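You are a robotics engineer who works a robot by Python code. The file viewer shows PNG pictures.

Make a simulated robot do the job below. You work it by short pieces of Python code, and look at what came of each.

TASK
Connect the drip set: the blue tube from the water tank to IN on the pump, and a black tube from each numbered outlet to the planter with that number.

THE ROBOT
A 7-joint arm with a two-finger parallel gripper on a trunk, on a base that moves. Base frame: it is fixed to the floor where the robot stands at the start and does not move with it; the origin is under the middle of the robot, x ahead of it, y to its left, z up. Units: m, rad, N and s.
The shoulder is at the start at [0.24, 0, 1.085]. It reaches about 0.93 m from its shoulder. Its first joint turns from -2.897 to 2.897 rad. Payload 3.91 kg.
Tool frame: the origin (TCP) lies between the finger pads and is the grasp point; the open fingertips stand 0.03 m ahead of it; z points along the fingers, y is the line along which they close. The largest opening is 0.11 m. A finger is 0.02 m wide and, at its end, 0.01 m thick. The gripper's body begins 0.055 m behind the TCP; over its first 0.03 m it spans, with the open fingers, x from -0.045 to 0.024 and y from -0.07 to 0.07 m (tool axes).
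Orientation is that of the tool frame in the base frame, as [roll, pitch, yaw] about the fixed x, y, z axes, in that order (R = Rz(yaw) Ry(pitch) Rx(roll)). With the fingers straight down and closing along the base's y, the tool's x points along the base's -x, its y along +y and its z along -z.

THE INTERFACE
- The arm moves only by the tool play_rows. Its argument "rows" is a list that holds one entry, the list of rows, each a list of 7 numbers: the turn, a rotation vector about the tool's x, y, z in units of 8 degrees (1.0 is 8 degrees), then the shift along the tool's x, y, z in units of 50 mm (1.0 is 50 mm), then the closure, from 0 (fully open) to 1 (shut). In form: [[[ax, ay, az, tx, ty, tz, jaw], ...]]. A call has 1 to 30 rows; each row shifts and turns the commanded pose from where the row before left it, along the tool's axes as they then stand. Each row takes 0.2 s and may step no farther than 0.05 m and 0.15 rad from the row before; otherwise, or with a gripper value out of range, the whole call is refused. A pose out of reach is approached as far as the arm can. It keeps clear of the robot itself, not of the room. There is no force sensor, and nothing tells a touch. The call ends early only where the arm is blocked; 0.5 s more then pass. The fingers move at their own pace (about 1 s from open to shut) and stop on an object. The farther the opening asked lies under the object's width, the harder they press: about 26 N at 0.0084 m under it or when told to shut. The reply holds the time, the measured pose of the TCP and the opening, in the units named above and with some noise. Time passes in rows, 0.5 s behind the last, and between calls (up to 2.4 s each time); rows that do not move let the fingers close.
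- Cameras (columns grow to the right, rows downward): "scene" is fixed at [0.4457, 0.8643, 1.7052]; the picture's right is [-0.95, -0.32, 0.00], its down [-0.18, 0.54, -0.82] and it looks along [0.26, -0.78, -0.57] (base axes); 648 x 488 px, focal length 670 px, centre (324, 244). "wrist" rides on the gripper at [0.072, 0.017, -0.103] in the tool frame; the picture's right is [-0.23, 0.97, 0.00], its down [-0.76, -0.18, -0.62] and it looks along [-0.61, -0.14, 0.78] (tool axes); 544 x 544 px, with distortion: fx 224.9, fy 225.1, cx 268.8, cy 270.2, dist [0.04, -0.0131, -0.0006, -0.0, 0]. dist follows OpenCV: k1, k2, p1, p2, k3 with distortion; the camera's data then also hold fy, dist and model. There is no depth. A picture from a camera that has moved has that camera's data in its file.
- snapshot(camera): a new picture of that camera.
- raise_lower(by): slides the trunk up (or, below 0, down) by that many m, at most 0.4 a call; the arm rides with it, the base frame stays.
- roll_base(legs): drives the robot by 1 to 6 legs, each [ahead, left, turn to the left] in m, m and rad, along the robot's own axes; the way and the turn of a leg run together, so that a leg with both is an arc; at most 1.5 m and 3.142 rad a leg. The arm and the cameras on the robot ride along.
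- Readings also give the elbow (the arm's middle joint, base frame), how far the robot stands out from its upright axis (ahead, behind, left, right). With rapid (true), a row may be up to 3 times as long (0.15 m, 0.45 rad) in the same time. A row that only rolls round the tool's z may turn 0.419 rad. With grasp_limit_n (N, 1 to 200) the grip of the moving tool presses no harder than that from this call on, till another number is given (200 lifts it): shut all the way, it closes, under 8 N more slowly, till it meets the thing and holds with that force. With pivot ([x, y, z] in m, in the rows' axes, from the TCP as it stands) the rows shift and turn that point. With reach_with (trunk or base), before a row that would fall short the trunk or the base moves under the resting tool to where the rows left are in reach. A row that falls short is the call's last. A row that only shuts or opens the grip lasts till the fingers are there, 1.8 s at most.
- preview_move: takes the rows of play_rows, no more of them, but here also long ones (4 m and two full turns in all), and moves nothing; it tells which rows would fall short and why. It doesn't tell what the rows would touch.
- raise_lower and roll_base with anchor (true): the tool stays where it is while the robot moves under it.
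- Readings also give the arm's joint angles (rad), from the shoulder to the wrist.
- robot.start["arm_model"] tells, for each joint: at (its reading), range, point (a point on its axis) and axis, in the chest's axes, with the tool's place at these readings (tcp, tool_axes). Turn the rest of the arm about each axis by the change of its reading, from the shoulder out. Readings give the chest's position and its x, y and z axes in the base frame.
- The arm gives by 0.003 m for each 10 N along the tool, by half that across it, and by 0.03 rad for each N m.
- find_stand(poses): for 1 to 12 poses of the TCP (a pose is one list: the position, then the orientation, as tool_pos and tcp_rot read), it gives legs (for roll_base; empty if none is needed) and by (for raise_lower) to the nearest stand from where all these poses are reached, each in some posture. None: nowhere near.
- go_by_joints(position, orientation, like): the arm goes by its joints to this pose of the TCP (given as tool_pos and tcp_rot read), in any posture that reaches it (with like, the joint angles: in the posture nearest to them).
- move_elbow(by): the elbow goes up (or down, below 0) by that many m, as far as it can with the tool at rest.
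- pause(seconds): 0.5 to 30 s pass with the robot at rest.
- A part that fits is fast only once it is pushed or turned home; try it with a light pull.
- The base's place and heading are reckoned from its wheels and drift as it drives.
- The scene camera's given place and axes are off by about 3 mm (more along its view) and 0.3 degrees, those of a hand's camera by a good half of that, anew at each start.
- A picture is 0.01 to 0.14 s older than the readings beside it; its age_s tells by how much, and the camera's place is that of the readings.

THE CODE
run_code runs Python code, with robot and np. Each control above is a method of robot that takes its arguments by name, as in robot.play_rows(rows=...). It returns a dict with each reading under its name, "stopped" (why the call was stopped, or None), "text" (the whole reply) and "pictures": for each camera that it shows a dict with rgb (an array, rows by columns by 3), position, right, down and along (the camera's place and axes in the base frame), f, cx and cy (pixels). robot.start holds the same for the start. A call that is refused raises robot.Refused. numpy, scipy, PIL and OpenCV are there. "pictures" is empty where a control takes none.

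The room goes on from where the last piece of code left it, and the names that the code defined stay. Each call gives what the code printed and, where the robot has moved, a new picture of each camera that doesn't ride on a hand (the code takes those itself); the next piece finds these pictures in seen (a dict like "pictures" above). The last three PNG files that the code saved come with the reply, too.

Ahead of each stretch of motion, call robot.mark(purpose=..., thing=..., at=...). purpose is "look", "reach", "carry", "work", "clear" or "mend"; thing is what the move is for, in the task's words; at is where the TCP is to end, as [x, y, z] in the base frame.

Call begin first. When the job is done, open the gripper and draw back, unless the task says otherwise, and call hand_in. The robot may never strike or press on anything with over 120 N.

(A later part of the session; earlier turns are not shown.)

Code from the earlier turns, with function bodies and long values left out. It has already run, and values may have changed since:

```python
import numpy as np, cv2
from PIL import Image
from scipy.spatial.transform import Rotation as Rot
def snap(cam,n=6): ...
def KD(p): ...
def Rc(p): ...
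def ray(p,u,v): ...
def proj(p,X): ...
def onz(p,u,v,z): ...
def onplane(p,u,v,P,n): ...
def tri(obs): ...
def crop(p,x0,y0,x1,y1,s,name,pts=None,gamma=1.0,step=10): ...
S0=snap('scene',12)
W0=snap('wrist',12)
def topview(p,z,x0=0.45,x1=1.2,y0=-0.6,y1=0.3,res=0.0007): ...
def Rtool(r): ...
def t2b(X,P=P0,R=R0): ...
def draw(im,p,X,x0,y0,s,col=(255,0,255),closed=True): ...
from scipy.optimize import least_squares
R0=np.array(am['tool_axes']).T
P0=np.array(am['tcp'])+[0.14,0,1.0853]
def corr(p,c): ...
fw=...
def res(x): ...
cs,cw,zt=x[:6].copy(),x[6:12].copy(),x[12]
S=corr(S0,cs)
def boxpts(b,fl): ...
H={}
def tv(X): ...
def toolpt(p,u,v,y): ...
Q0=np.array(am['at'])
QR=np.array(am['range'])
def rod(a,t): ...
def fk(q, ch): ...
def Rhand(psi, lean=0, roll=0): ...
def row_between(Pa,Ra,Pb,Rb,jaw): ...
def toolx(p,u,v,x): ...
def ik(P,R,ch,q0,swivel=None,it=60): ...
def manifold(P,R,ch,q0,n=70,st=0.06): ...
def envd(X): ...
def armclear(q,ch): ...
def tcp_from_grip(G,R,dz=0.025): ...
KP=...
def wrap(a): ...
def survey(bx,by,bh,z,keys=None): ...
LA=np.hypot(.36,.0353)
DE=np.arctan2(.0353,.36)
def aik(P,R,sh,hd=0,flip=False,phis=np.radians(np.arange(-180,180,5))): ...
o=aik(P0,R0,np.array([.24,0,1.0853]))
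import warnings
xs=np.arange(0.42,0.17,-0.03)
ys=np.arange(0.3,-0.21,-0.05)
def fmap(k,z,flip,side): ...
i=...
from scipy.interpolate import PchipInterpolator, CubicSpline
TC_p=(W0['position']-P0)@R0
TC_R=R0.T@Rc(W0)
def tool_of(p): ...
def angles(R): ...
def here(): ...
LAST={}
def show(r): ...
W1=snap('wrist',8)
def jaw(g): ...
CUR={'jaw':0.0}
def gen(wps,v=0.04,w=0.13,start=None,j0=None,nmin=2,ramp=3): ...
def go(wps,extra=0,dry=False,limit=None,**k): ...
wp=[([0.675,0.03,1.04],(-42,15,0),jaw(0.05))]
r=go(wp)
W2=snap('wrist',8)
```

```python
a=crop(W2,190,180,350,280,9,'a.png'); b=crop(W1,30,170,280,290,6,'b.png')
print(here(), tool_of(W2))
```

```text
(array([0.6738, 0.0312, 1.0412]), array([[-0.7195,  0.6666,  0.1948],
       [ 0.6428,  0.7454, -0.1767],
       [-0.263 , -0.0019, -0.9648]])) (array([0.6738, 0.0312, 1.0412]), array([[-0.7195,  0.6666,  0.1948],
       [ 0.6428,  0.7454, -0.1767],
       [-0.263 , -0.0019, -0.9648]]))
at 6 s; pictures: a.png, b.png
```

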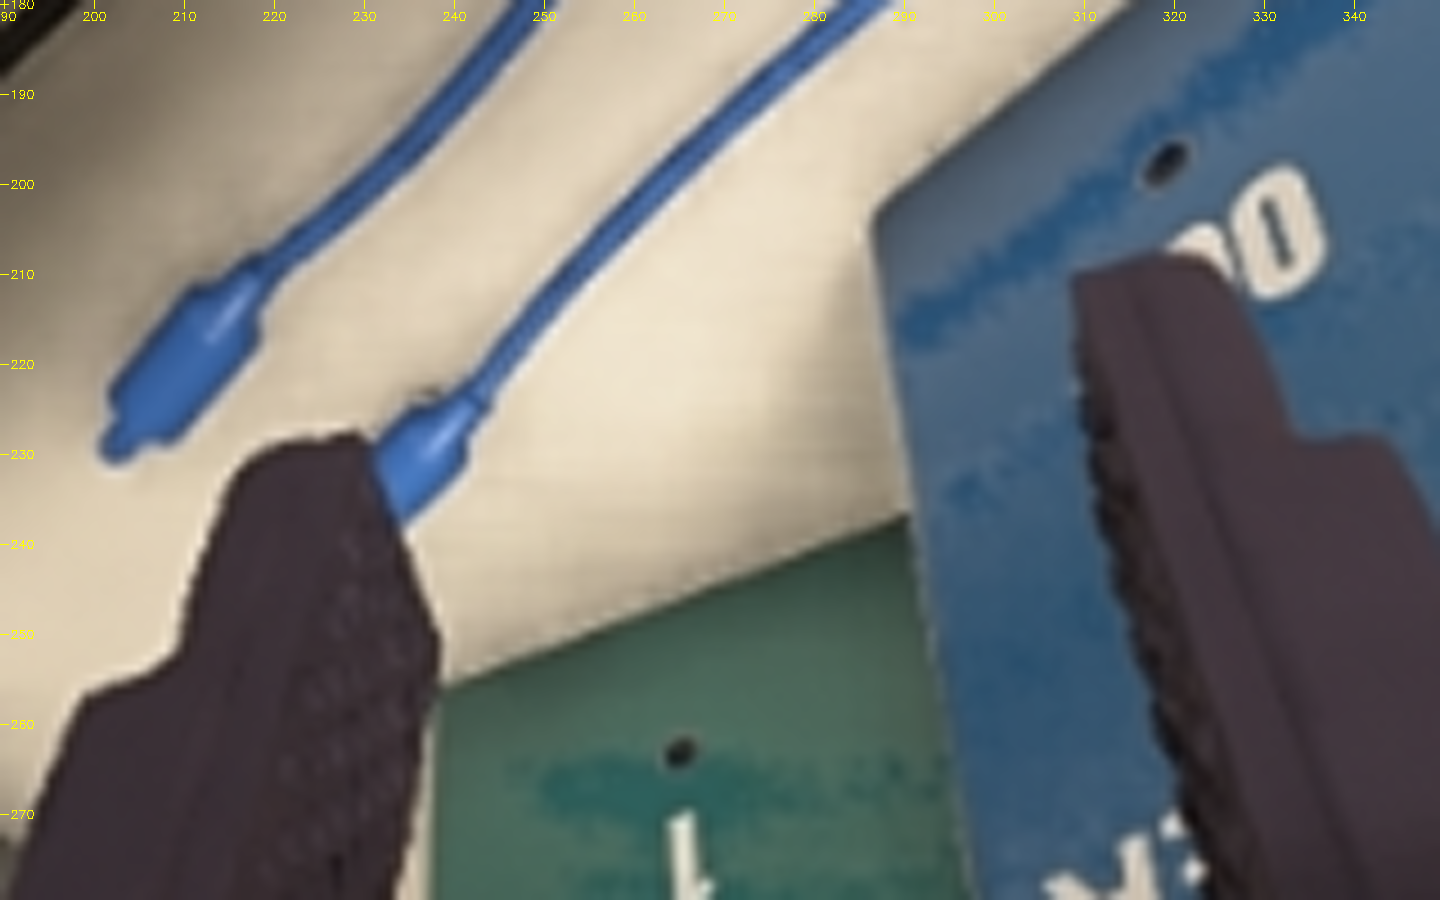

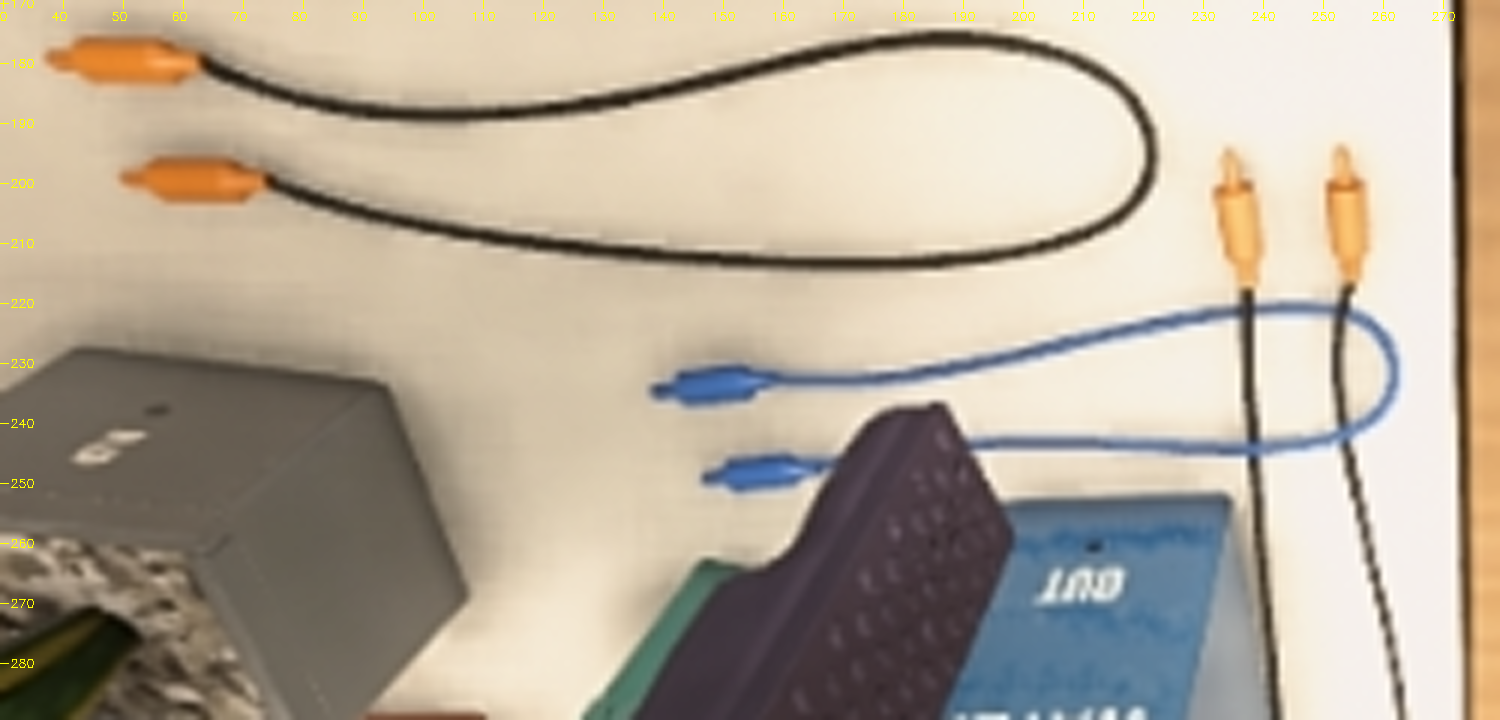

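```python
from scipy import ndimage as ndi
def rays(p,uv):
    K,D=KD(p); n=cv2.undistortPointsIter(np.array(uv,float).reshape(-1,1,2),K,D,None,None,(3,30,1e-9)).reshape(-1,2)
    d=np.c_[n,np.ones(len(n))]; return d/np.linalg.norm(d,axis=1)[:,None]   # camera axes
SHAPE=np.array([0.0028,0.0125,0.0072,0.027,0.0048,0.0033,0.011]) # pin r, pin L, body r, body L, tail r0, r1, L
def sdf(s,r,sh):
    # s along the axis, 0 at the shoulder, + toward the tip
    r1,L1,r2,L2,r3,r4,L3=sh
    pin=np.hypot(s-np.clip(s,-0.005,L1-r1),r)-r1
    e=0.001; a=np.abs(s+L2/2)-L2/2+e; b=r-r2+e
    body=np.hypot(np.maximum(a,0),np.maximum(b,0))+np.minimum(np.maximum(a,b),0)-e
    rr=r3+(r4-r3)*np.clip((-L2-s)/L3,0,1); a=np.abs(s+L2+L3/2)-L3/2; b=r-rr
    tail=np.hypot(np.maximum(a,0),np.maximum(b,0))+np.minimum(np.maximum(a,b),0)
    return np.minimum(np.minimum(pin,body),tail)
def axis_of(x): return np.array([np.cos(x[3])*np.cos(x[4]),np.sin(x[3])*np.cos(x[4]),np.sin(x[4])])
def raydist(p,dc,x,sh,ret_s=False):
    a=axis_of(x); d=dc@Rc(p).T; w=np.array(p['position'])-x[:3]
    da=d@a; t0=(da*(w@a)-d@w)/np.maximum(1-da**2,1e-3)
    best=t0; span=0.012/np.sqrt(np.maximum(1-da**2,0.05))
    for it in range(3):
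        T=best[:,None]+span[:,None]*np.linspace(-1,1,21); X=w+T[...,None]*d[:,None]; s=X@a; r=np.linalg.norm(X-s[...,None]*a,axis=2)
        D=sdf(s,r,sh); i=D.argmin(1); k=np.arange(len(i)); best=T[k,i]; span=span/8
    out=D[k,i]/best*p['f']
    return (out,s[k,i]) if ret_s else out
def chroma(p,col):
    im=p['rgb'].astype(float); return (im[...,2]-im[...,0]) if col=='b' else (im[...,0]-im[...,2])-0.3*np.clip(im[...,2]-100,0,255)
def contour(p,x,col,band=3.0,dark=75,sh=None):
    sh=SHAPE if sh is None else sh
    a=axis_of(x); uv=proj(p,[x[:3]+a*0.015,x[:3]-a*0.04]); pad=int(0.012/np.linalg.norm(x[:3]-p['position'])*p['f']*1.5+6)
    x0,y0=np.maximum(uv.min(0).astype(int)-pad,0); x1,y1=uv.max(0).astype(int)+pad
    c=chroma(p,col)[y0:y1,x0:x1]; im=p['rgb'][y0:y1,x0:x1]
    if min(c.shape)<4: return np.zeros((0,2))
    U=4; cu=cv2.resize(c,None,fx=U,fy=U,interpolation=cv2.INTER_CUBIC)
    hi=np.percentile(c[c>(c.max()+np.median(c))/2],50); lo=np.median(c)
    cs_,_=cv2.findContours((cu>(hi+lo)/2).astype(np.uint8),cv2.RETR_LIST,cv2.CHAIN_APPROX_NONE)
    pts=np.concatenate([k[::3,0] for k in cs_]).astype(float); pts=(pts+.5)/U-.5
    pts=pts[(pts.min(1)>0.5)&(pts[:,0]<c.shape[1]-1.5)&(pts[:,1]<c.shape[0]-1.5)]
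    gy,gx=np.gradient(ndi.gaussian_filter(c,0.8)); g=np.c_[ndi.map_coordinates(gx,pts[:,::-1].T,order=1),ndi.map_coordinates(gy,pts[:,::-1].T,order=1)]; g/=np.linalg.norm(g,axis=1)[:,None]+1e-9
    pts=pts-g*0.11
    o=pts-2.2*g; oc=np.stack([ndi.map_coordinates(im[...,k].astype(float),o[:,::-1].T,order=1,mode='nearest') for k in range(3)],1)
    ok=oc.max(1)>dark; pts=pts[ok]+[x0,y0]
    if len(pts)==0: return pts
    d,s=raydist(p,rays(p,pts),x,sh,True)
    return pts[(np.abs(d)<band)&(s>-sh[3]-sh[6]*0.8)]
def outline(p,x,sh=None):
    sh=SHAPE if sh is None else sh
    a=axis_of(x); uv=proj(p,[x[:3]+a*0.015,x[:3]-a*0.04]); pad=int(0.012/np.linalg.norm(x[:3]-p['position'])*p['f']*1.5+4)
    x0,y0=uv.min(0).astype(int)-pad; x1,y1=uv.max(0).astype(int)+pad
    gx,gy=np.meshgrid(np.arange(x0,x1,.5),np.arange(y0,y1,.5)); D=raydist(p,rays(p,np.c_[gx.ravel(),gy.ravel()]),x,sh).reshape(gx.shape)
    D=cv2.resize(D,None,fx=4,fy=4,interpolation=cv2.INTER_LINEAR)
    cs_,_=cv2.findContours((D<0.05).astype(np.uint8),cv2.RETR_EXTERNAL,cv2.CHAIN_APPROX_NONE)
    return ((max(cs_,key=len)[:,0]+.5)/4-.5)*.5+[x0,y0]
def tile(p,c,half,s,curves=(),pts=(),gamma=1.0):
    x0,y0=int(c[0])-half,int(c[1])-half; big=cv2.copyMakeBorder(p['rgb'],200,200,200,200,0)
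    im=big[y0+200:y0+200+2*half,x0+200:x0+200+2*half]
    im=cv2.resize((255*(im/255.)**gamma).astype(np.uint8),None,fx=s,fy=s,interpolation=cv2.INTER_CUBIC).copy()
    for cu in curves: cv2.polylines(im,[np.round((np.array(cu)-[x0,y0]+.5)*s*16-8).astype(np.int32).reshape(-1,1,2)],True,(0,255,0),1,cv2.LINE_AA,4)
    for u,v in pts: cv2.circle(im,(int((u-x0+.5)*s),int((v-y0+.5)*s)),1,(255,0,255),-1)
    cv2.putText(im,'%d,%d x%g'%(x0,y0,s),(3,12),0,0.4,(255,255,0),1)
    return im
w1,w2=corr(W1,cw),corr(W2,cw)
for n,a,b in [('b2 tip',(138,234.5),(201.5,230.5)),('b2 tail',(158.5,232.5),(219,209)),('OUT',(211.7,260.5),(319,197.6)),('h2',(55.7,238),(139.7,286.7))]:
    print(n,*tri([(w1,*a),(w2,*b)]))
print(onz(w2,201.5,230.5,zt+.0075),onz(w2,219,209,zt+.0075),onz(w1,138,234.5,zt+.0075),onz(S,370.5,305.3,zt+.0075))
```

```text
b2 tip [ 0.6795 -0.137   0.8634] [0.001268055869747721, 0.0012680558697478602]
b2 tail [ 0.6863 -0.0913  0.8586] [0.0003772325275497082, 0.00037723252754968826]
OUT [0.7618 0.0175 0.9017] [0.0007791772102346036, 0.0007791772102347198]
h2 [ 0.6342 -0.2818  0.8988] [0.0004646238205902399, 0.00046462382059021736]
[ 0.6803 -0.1375  0.8643] [ 0.6849 -0.0873  0.8643] [ 0.678  -0.1351  0.8643] [ 0.681  -0.1342  0.8643]
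at 6 s; pictures: none, as the robot has not moved
```

```python
A=(-95,22,0); R=Rhand(*A); G=np.array([0.684,-0.1045,0.865]); Pg=tcp_from_grip(G,R,0.027); Ph=Pg-R[:,2]*0.04
print(Pg,Ph)
robot.mark(purpose='reach',thing='blue tube',at=[float(i) for i in Ph])
r=go([(Ph,A,jaw(0.03))],extra=1)
W3=snap('wrist',8); S3=snap('scene',8)
Image.fromarray(W3['rgb'][:400]).resize((1632,1200),Image.BICUBIC).save('a.png')
```

```text
[ 0.6849 -0.0944  0.89  ] [ 0.6862 -0.0795  0.9271]
t 9.1 stop None | P [ 0.6858 -0.0796  0.9254] ang [-95.03  21.81   0.17] read [0.6858, -0.0783, 0.9268] gap 0.0299 
  q [1.243, 1.724, -1.765, 2.349, -1.74, 1.677, -0.377] elbow [0.5025, -0.2959, 1.207] chest [0.2537, 0.0307, 1.1584]
  n 11 err mm [-0.4003 -0.1017 -1.7513] deg [ 0.1739 -0.1809 -0.0261]
at 9 s; pictures: scene, a.png
```

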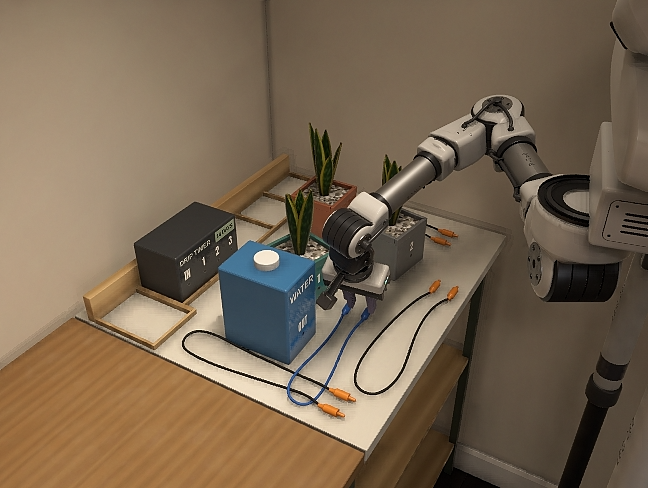

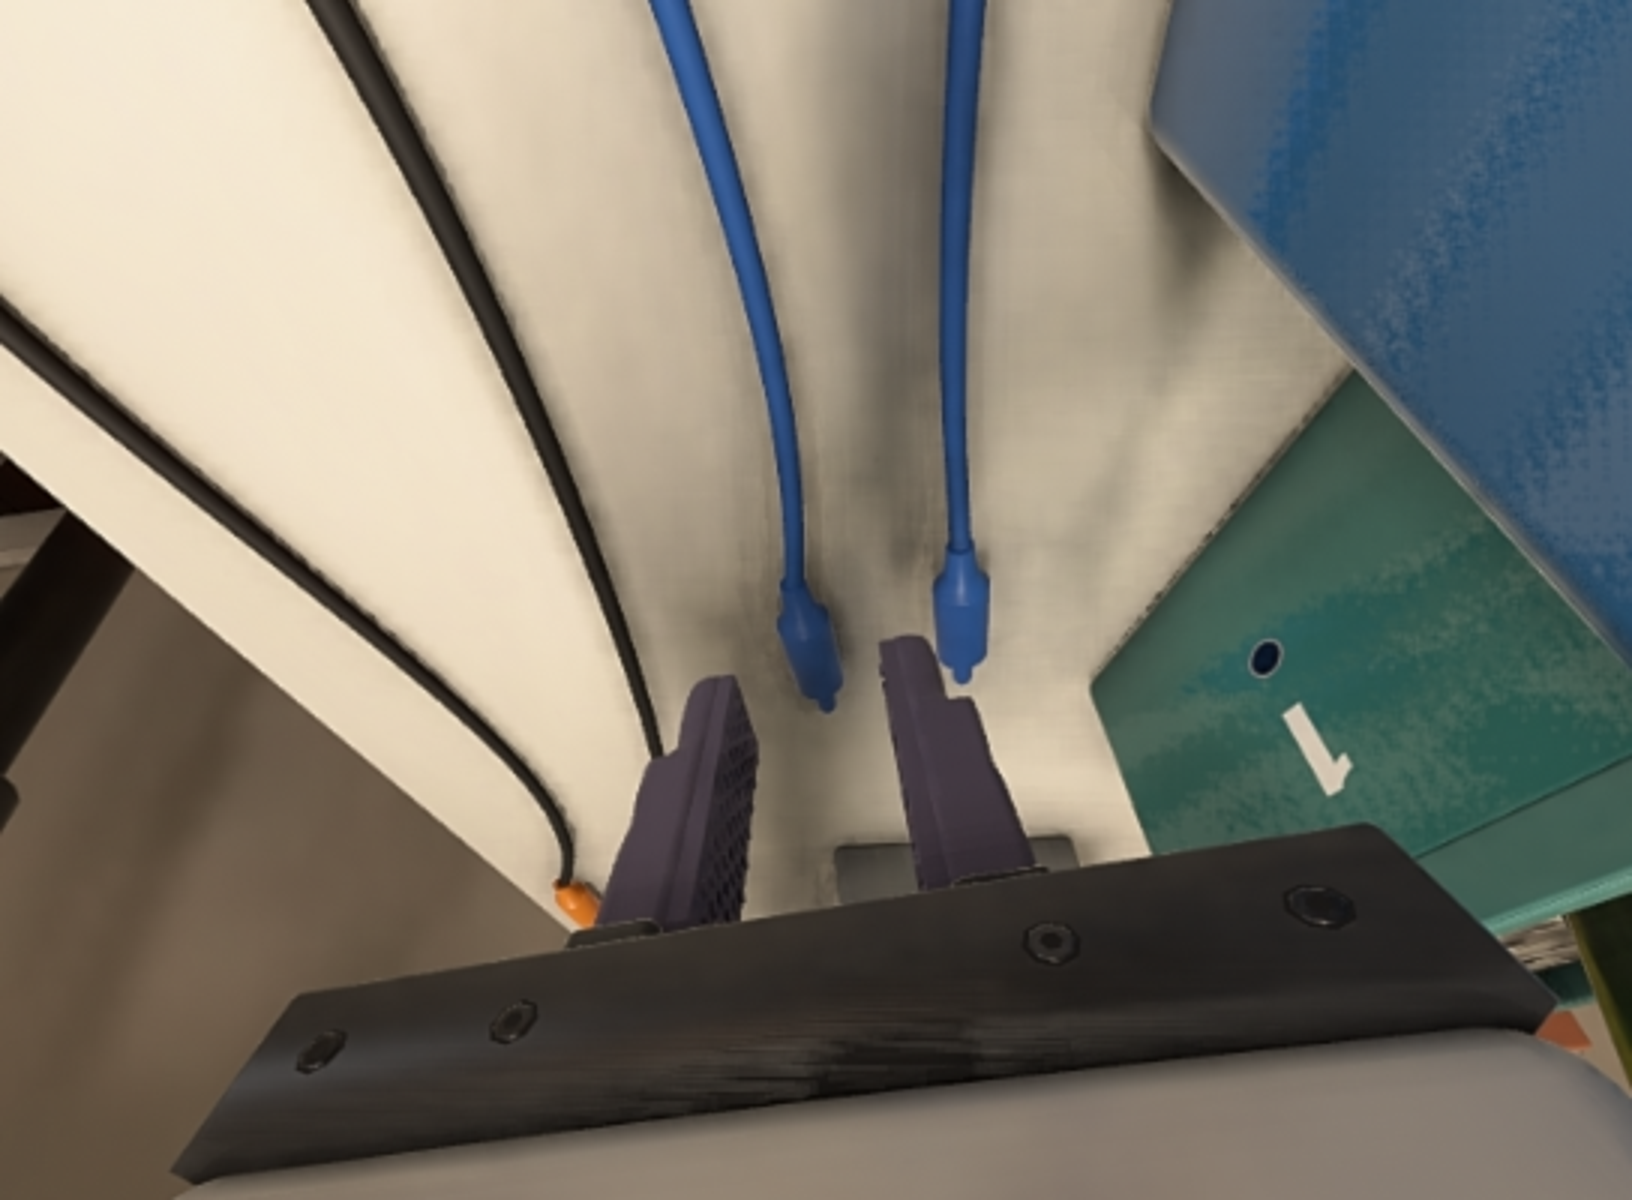

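```python
def from_ends(tip,tail):
    tip=np.array(tip);tail=np.array(tail); a=(tip-tail)/np.linalg.norm(tip-tail); m=(tip+tail)/2
    return np.r_[m+a*0.0128,np.arctan2(a[1],a[0]),0]
z8=zt+.0075
PL={'b2':from_ends([.6803,-.1375,z8],[.6849,-.0873,z8]),'b1':from_ends([.720,-.137,z8],[.7235,-.087,z8]),
'a1':from_ends([.6398,.1118,z8],[.6905,.1015,z8]),'a2':from_ends([.6473,.1495,z8],[.697,.1385,z8]),
'B1':from_ends([.5294,-.2498,z8],[.5407,-.203,z8]),'B2':from_ends([.5673,-.2588,z8],[.5786,-.2119,z8]),
'c2':from_ends([.5587,-.4346,z8],[.607,-.4477,z8]),'c1':from_ends([.568,-.3963,z8],[.6171,-.4102,z8])}
VW={'S':S0,'W0':W0,'W1':W1,'W2':W2,'W3':W3}
vis={'b2':['S','W1','W2','W3'],'b1':['S','W1','W3'],'a1':['S','W2','W1','W0'],'a2':['S','W1','W0'],'B1':['S','W0','W1','W2'],'B2':['S','W0','W1','W2'],'c1':['S','W0'],'c2':['S','W0']}
b0=np.zeros(3)
def cam(k,cs,cw,b0):
    p=corr(VW[k],cs if k=='S' else cw)
    if k=='W0':
        Rz=rod([0,0,1],b0[2]); p['position']=Rz@p['position']+[b0[0],b0[1],0]
        for a in('right','down','along'): p[a]=Rz@p[a]
    return p
def blob(p,u,v,rad=4,ch=None):
    im=p['rgb'].astype(float).mean(2) if ch is None else p['rgb'][...,ch].astype(float)
    for it in range(3):
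        x0,y0=int(round(u))-rad-2,int(round(v))-rad-2; sub=im[y0:y0+2*rad+5,x0:x0+2*rad+5]; gy,gx=np.mgrid[y0:y0+2*rad+5,x0:x0+2*rad+5]; rr=np.hypot(gx-u,gy-v)
        bg=np.median(sub[(rr>rad-1)&(rr<rad+1)]); lo=sub[rr<rad].min(); w=np.clip((bg-sub)/(bg-lo)-0.3,0,0.45)*(rr<=rad)
        u,v=(w*gx).sum()/w.sum(),(w*gy).sum()/w.sum()
    return np.array([u,v])
HO={'OUT':[('S',302.9,332.6,2),('W1',211.7,260.5,2),('W2',319,197.6,4)],'h1':[('S',318.5,287.4,2),('W2',265,263.2,4),('W3',421.3,218.8,7)],
'h2':[('S',410.4,254.8,2),('W0',86.4,295.8,3),('W1',55.7,238,3),('W2',139.7,286.7,3)]}
HM={k:[(v,blob(VW[v],a,b,r)) for v,a,b,r in o] for k,o in HO.items()}; print(HM)
H['OUT']=np.array([.762,.0175,.9])
pk=list(PL); hk=list(HM)
def unpack(x):
    return x[:6],x[6:12],x[12:15],x[15],x[16:23],x[23:23+5*len(pk)].reshape(-1,5),x[23+5*len(pk):].reshape(-1,3)
x=np.r_[cs,cw,b0,zt,SHAPE,np.concatenate([PL[k] for k in pk]),np.concatenate([H[k] for k in hk])]
SH0=SHAPE.copy()
for band in (7,3,1.5):
    c_,w_,b_,z_,sh,pl,hh=unpack(x); CT={}
    for i,k in enumerate(pk):
        for v in vis[k]:
            p=cam(v,c_,w_,b_); pts=contour(p,pl[i],'b' if k[0]=='b' else 'o',band,sh=sh); pts=pts[::max(1,len(pts)//40)]
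            if len(pts)>5: CT[k,v]=(pts,rays(p,pts))
    def res(x):
        c_,w_,b_,z_,sh,pl,hh=unpack(x); C={v:cam(v,c_,w_,b_) for v in VW}
        r=[c_/[.004,.004,.006,.006,.006,.006],w_/[.0018,.0018,.0025,.003,.003,.003],b_/[.004,.004,.005],(sh-SH0)/0.002,(pl[:,2]-z_-sh[2])/0.0003,pl[:,4]/0.02]
        for (k,v),(pts,dc) in CT.items(): r.append(raydist(C[v],dc,pl[pk.index(k)],sh)/0.6)
        for i,k in enumerate(hk):
            for v,uv in HM[k]: r.append((proj(C[v],hh[i])[0]-uv)/0.25)
        r.append(((proj(corr(W0,w_),t2b([f[0] for f in fw],P0,R0))-[f[1] for f in fw])/0.7).ravel())
        return np.concatenate(r)
    sol=least_squares(res,x,loss='soft_l1',x_scale=0.002,diff_step=None,max_nfev=12); x=sol.x
    c_,w_,b_,z_,sh,pl,hh=unpack(x); print(band,sol.cost,len(sol.fun),c_,w_,b_,z_,sh*1000)
for k,v in zip(pk,pl): print(k,v[:3],np.degrees(v[3:]))
for i,k in enumerate(hk): print(k,hh[i],[np.round(proj(cam(v,c_,w_,b_),hh[i])[0]-uv,2) for v,uv in HM[k]])
ts=[]
for k,v in [('b2','W3'),('b1','W3'),('b2','W2'),('a1','W2'),('a1','S'),('B1','W1')]:
    p=cam(v,c_,w_,b_); xx=pl[pk.index(k)]; ts.append(tile(p,proj(p,xx[:3]-axis_of(xx)*.012)[0],32,8,[outline(p,xx,sh)],CT.get((k,v),[[]])[0]))
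Image.fromarray(np.vstack([np.hstack(ts[:3]),np.hstack(ts[3:])])).save('a.png')
```

```text
{'OUT': [('S', array([302.8805, 332.6727])), ('W1', array([211.8439, 260.5979])), ('W2', array([319.1379, 197.4687]))], 'h1': [('S', array([318.5544, 287.5392])), ('W2', array([265.0564, 263.2868])), ('W3', array([421.4734, 218.9336]))], 'h2': [('S', array([410.493, 255.   ])), ('W0', array([ 86.5816, 295.8861])), ('W1', array([ 55.756 , 237.9071])), ('W2', array([139.8122, 287.0053]))]}
7 640.2366994818268 1518 [ 0.0016 -0.0035 -0.0002  0.0088  0.0054 -0.0007] [-0.0016  0.0005  0.0015 -0.0003 -0.0005 -0.0034] [-0.0008 -0.0003 -0.0031] 0.8589943009121851 [ 3.0372 12.109   6.7602 24.8347  4.7857  3.0617 11.0502]
3 218.55794412648933 1485 [-0.0004 -0.0051 -0.0014  0.0075  0.0066 -0.0041] [-0.0014  0.0011  0.0012  0.0012 -0.0003 -0.0051] [-0.0008 -0.0003 -0.0036] 0.8591397802469899 [ 3.0097 12.1893  6.6642 24.7556  5.1711  2.869  10.6688]
1.5 147.3244505347192 1459 [ 0.0003 -0.0049 -0.0009  0.0076  0.0061 -0.0038] [-0.0014  0.0009  0.0015  0.0013 -0.0008 -0.0052] [-0.0008 -0.0003 -0.0034] 0.8590635387447902 [ 3.     12.3168  6.6499 24.8166  5.1824  2.832  10.9018]
b2 [ 0.681  -0.1226  0.8657] [-94.9372  -1.137 ]
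b1 [ 0.7205 -0.1262  0.8655] [-94.6305  -1.8819]
a1 [0.6514 0.1075 0.8659] [170.5686  -2.7115]
a2 [0.6585 0.1453 0.8656] [169.005   -0.1478]
B1 [ 0.5315 -0.2415  0.8658] [-102.3987   -1.8639]
B2 [ 0.5697 -0.2505  0.8658] [-102.8675   -0.5967]
c2 [ 0.571  -0.444   0.8657] [166.3755   0.0137]
c1 [ 0.5803 -0.4052  0.8657] [165.3447   0.0529]
OUT [0.7647 0.0168 0.8988] [array([0.08, 0.07]), array([0.18, 0.32]), array([-0.08,  0.  ])]
h1 [ 0.7819 -0.1188  0.8968] [array([-0.07, -0.02]), array([-0.17, -0.5 ]), array([0.07, 0.06])]
h2 [ 0.6348 -0.2841  0.899 ] [array([ 0.04, -0.2 ]), array([0.13, 0.04]), array([-0.13,  0.09]), array([-0.  , -0.39])]
at 9 s; pictures: a.png
```

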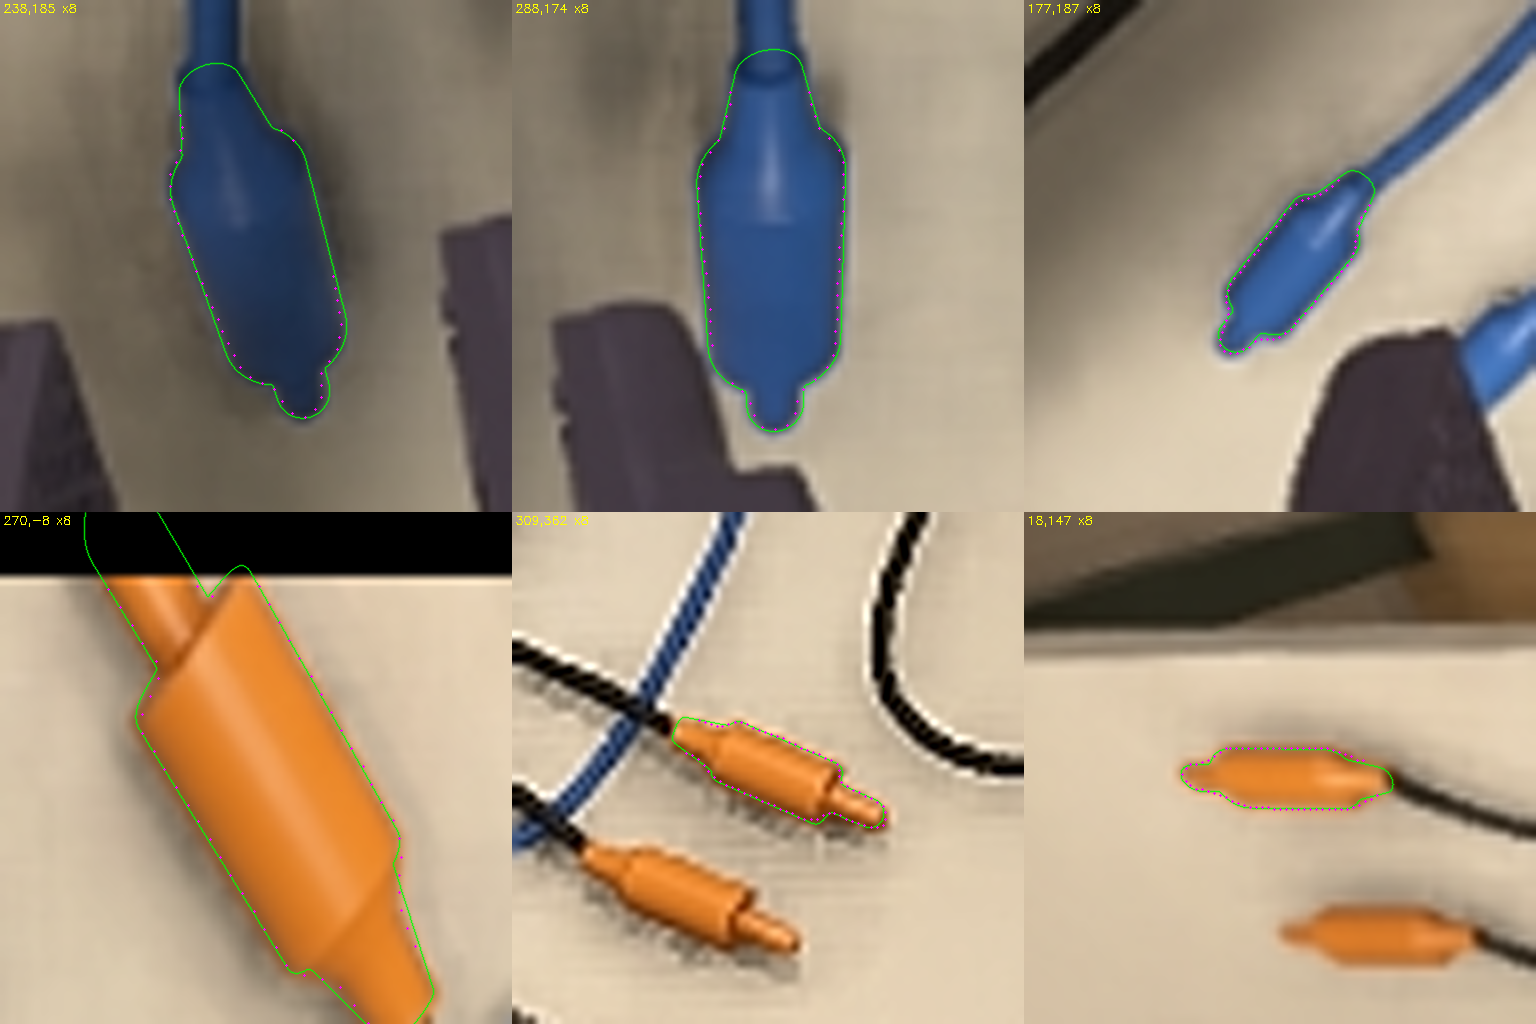

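```python
cs,cw,zt,SHAPE=c_.copy(),w_.copy(),float(z_),sh.copy()
for k,v in zip(pk,pl): PL[k]=v.copy()
for i,k in enumerate(hk): H[k]=hh[i].copy()
def fingers(p,gap):
    P,R=tool_of(p); q=corr(p,cw)
    return [proj(q,t2b([[-.01,sy*gap/2,.03],[.01,sy*gap/2,.03],[.01,sy*gap/2,-.02],[-.01,sy*gap/2,-.02]],P,R)) for sy in(-1,1)]
t0=tile(W3,(270,245),60,7,fingers(W3,0.0299))
xx=PL['b2']; A=(np.degrees(xx[3]),22,0); R=Rhand(*A); G=xx[:3]-axis_of(xx)*0.017; Pg=tcp_from_grip(G,R,0.0275)
print(Pg)
robot.mark(purpose='reach',thing='blue tube',at=[float(i) for i in Pg])
r=go([(Pg+[0,0,0.0005],A,jaw(0.028))],v=0.02,extra=1)
W4=snap('wrist',8)
p=corr(W4,cw); t1=tile(p,(270,245),60,7,fingers(W4,r['finger_gap'])+[outline(p,xx)])
Image.fromarray(np.hstack([t0,t1])).save('a.png')
```

```text
[ 0.6833 -0.0954  0.8915]
t 10.8 stop None | P [ 0.684  -0.094   0.8939] ang [-95.14  22.01  -0.29] read [0.6842, -0.0933, 0.8942] gap 0.0279 
  q [1.26, 1.693, -1.859, 2.327, -1.827, 1.632, -0.4] elbow [0.4981, -0.3028, 1.1907] chest [0.2537, 0.0307, 1.1584]
  n 6 err mm [0.7095 1.3515 1.8615] deg [ 0.0145  0.2923 -0.202 ]
at 11 s; pictures: scene, a.png
```

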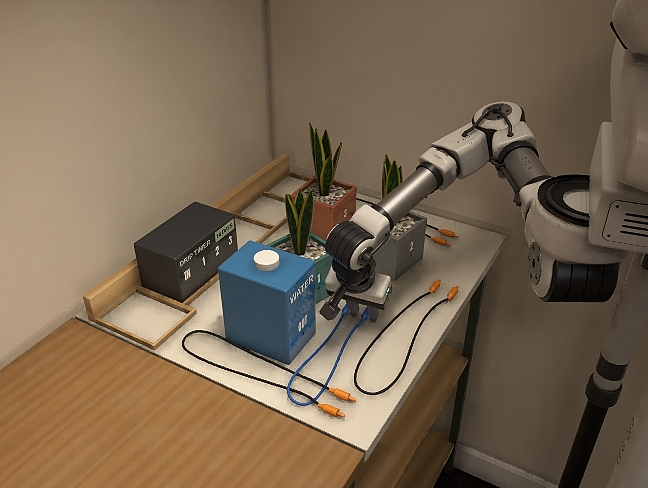

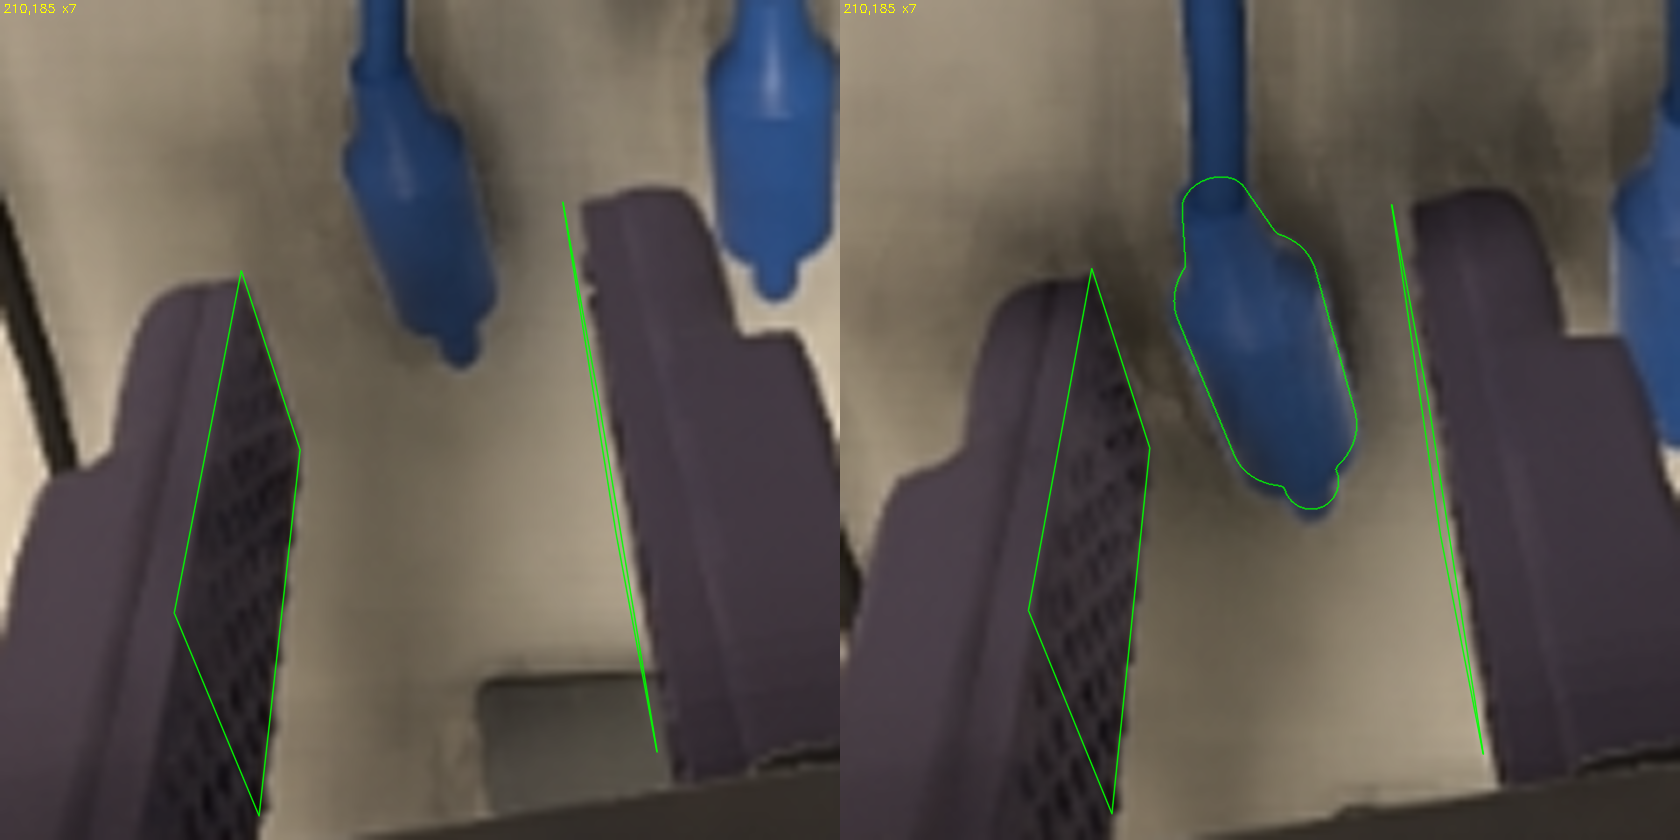

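```python
P,R=here(); Rg=Rhand(*A)
rows=[[float(i) for i in row_between(P,R,Pg,Rg,CUR['jaw'])],[0,0,0,0,0,0,CUR['jaw']],[0,0,0,0,0,0,1.0]]
r=robot.play_rows(rows=[rows]); CUR['jaw']=1.0; show(r); print(here()[0]-Pg)
W5=snap('wrist',8)
p=corr(W5,cw); t1=tile(p,(270,245),60,7,fingers(W5,r['finger_gap'])+[outline(p,xx)]); t0=tile(p,(270,245),60,7,gamma=0.7)
Image.fromarray(np.hstack([t0,t1])).save('a.png')
```

```text
t 12.3 stop None | P [ 0.683  -0.0955  0.8917] ang [-94.54  21.86   0.06] read [0.6824, -0.0962, 0.8919] gap 0.0128 
  q [1.269, 1.693, -1.866, 2.335, -1.841, 1.623, -0.405] elbow [0.491, -0.3028, 1.1915] chest [0.2535, 0.0308, 1.1584]
[-0.0003 -0.0001  0.0002]
at 12 s; pictures: scene, a.png
```

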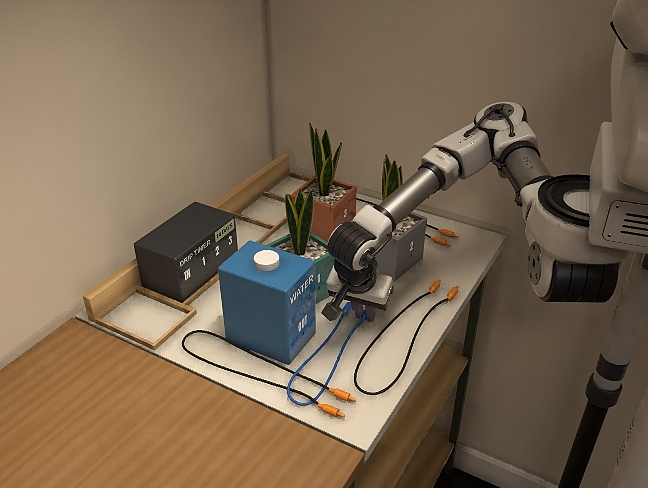

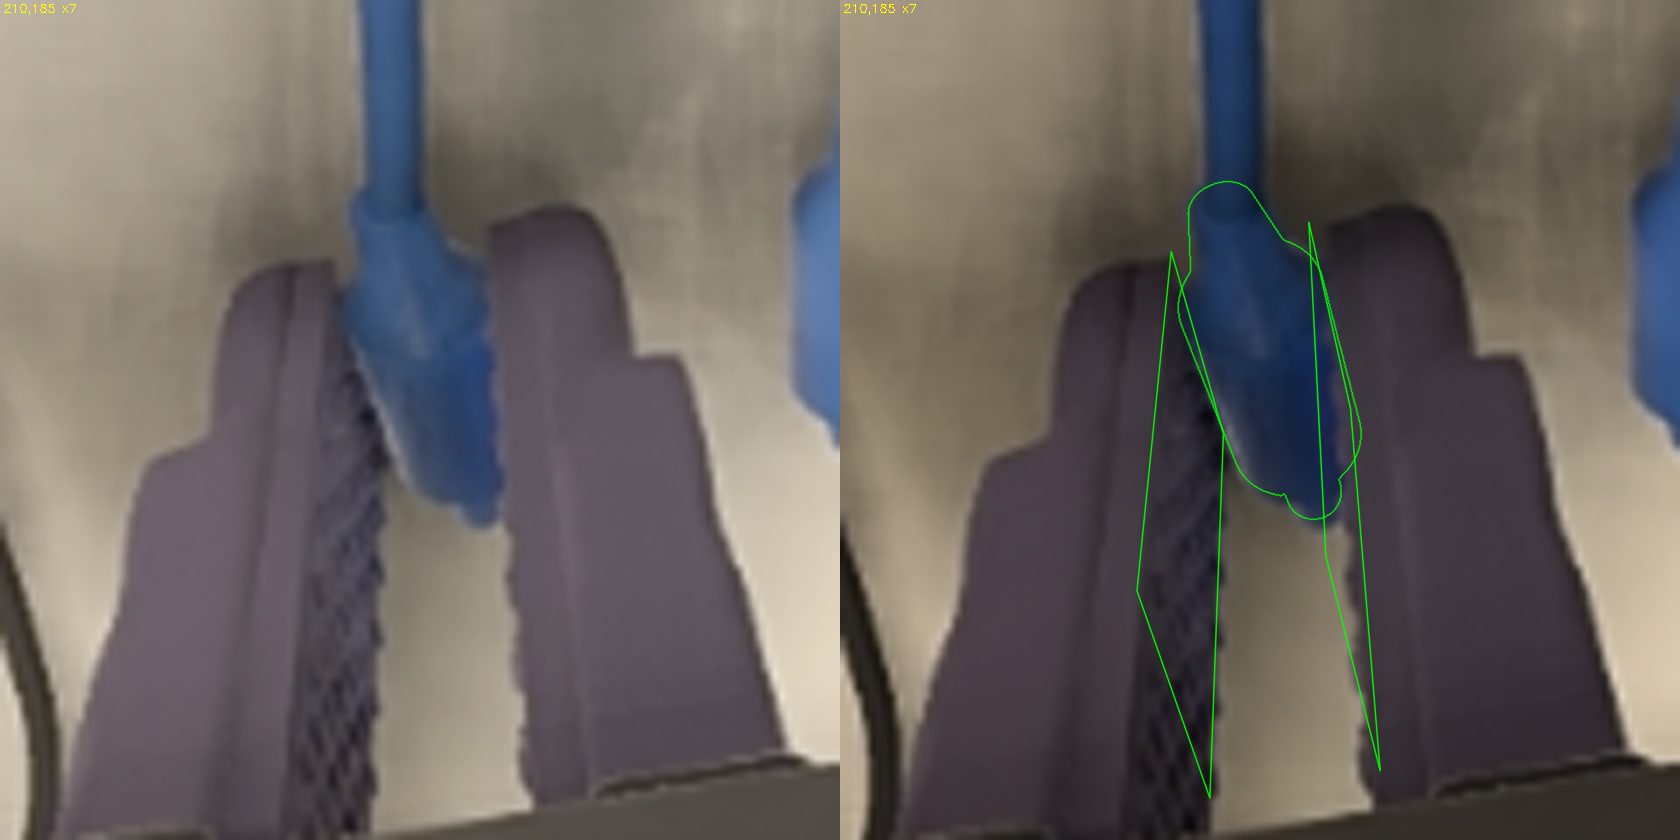

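```python
def in_hand(x,P,R): return R.T@(x[:3]-P), R.T@axis_of(x)
P,R=tool_of(W5); HS,HA=in_hand(PL['b2'],P,R); print(HS,HA)
# tank face direction from its bottom edge in W2
e=[onz(corr(W2,cw),u,v,zt) for u,v in [(288,202.3),(314,181),(345,155.8)]]; print(e,np.degrees(np.arctan2(*(e[1]-e[0])[1::-1]))-90,np.degrees(np.arctan2(*(e[2]-e[0])[1::-1]))-90)
FA={'OUT':-11.3}
def nrm(k): a=np.radians(FA[k]); return np.array([np.cos(a),np.sin(a),0]),np.array([-np.sin(a),np.cos(a),0])
def pose_for(k,depth,lat=0,up=0,roll=0):
    """TCP pose with the pin's tip `depth` past the face, plug axis on the port's axis"""
    n,l=nrm(k); lean=np.degrees(np.arctan2(HA[2],-HA[0])); A=np.array([FA[k],lean,roll]); 
    A[0]-=np.degrees(np.arcsin(HA[1])); R=Rhand(*A)
    return H[k]+n*(depth-0.013)+l*lat+[0,0,up]-R@HS,A
Pp,Ap=pose_for('OUT',-0.022,lat=0.004); print(Pp,Ap)
robot.mark(purpose='carry',thing='blue tube',at=[float(i) for i in Pp])
r=go([(P+[-0.003,0.003,0.035],(-92,22,0),1),([0.668,-0.02,0.945],(-50,22,0),1),(Pp,Ap,1)],extra=1)
W6=snap('wrist',8); S6=snap('scene',8)
Image.fromarray(W6['rgb'][:400]).resize((1632,1200),Image.BICUBIC).save('a.png')
crop(S6,240,250,480,450,6,'b.png')
```

```text
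[-0.0156  0.0001  0.0343] [-0.9205 -0.0069  0.3907]
[array([ 0.7607, -0.0289,  0.8591]), array([0.7682, 0.0145, 0.8591]), array([0.7759, 0.0577, 0.8591])] -9.727890236158359 -9.917263947093303
[0.704  0.0327 0.9242] [-10.9057  22.9979   0.    ]
t 14.4 stop None | P [ 0.6697 -0.0283  0.9439] ang [-54.84  22.06  -0.17] read [0.6708, -0.0269, 0.9446] gap 0.0128 
  q [1.23, 1.801, -1.717, 2.559, -1.854, 1.557, -0.831] elbow [0.5022, -0.2932, 1.2285] chest [0.2534, 0.0301, 1.1539]
  n 16 err mm [-34.236  -61.0845  19.68  ] deg [  0.3809   0.9023 -43.9396]
at 14 s; pictures: scene, a.png, b.png
```

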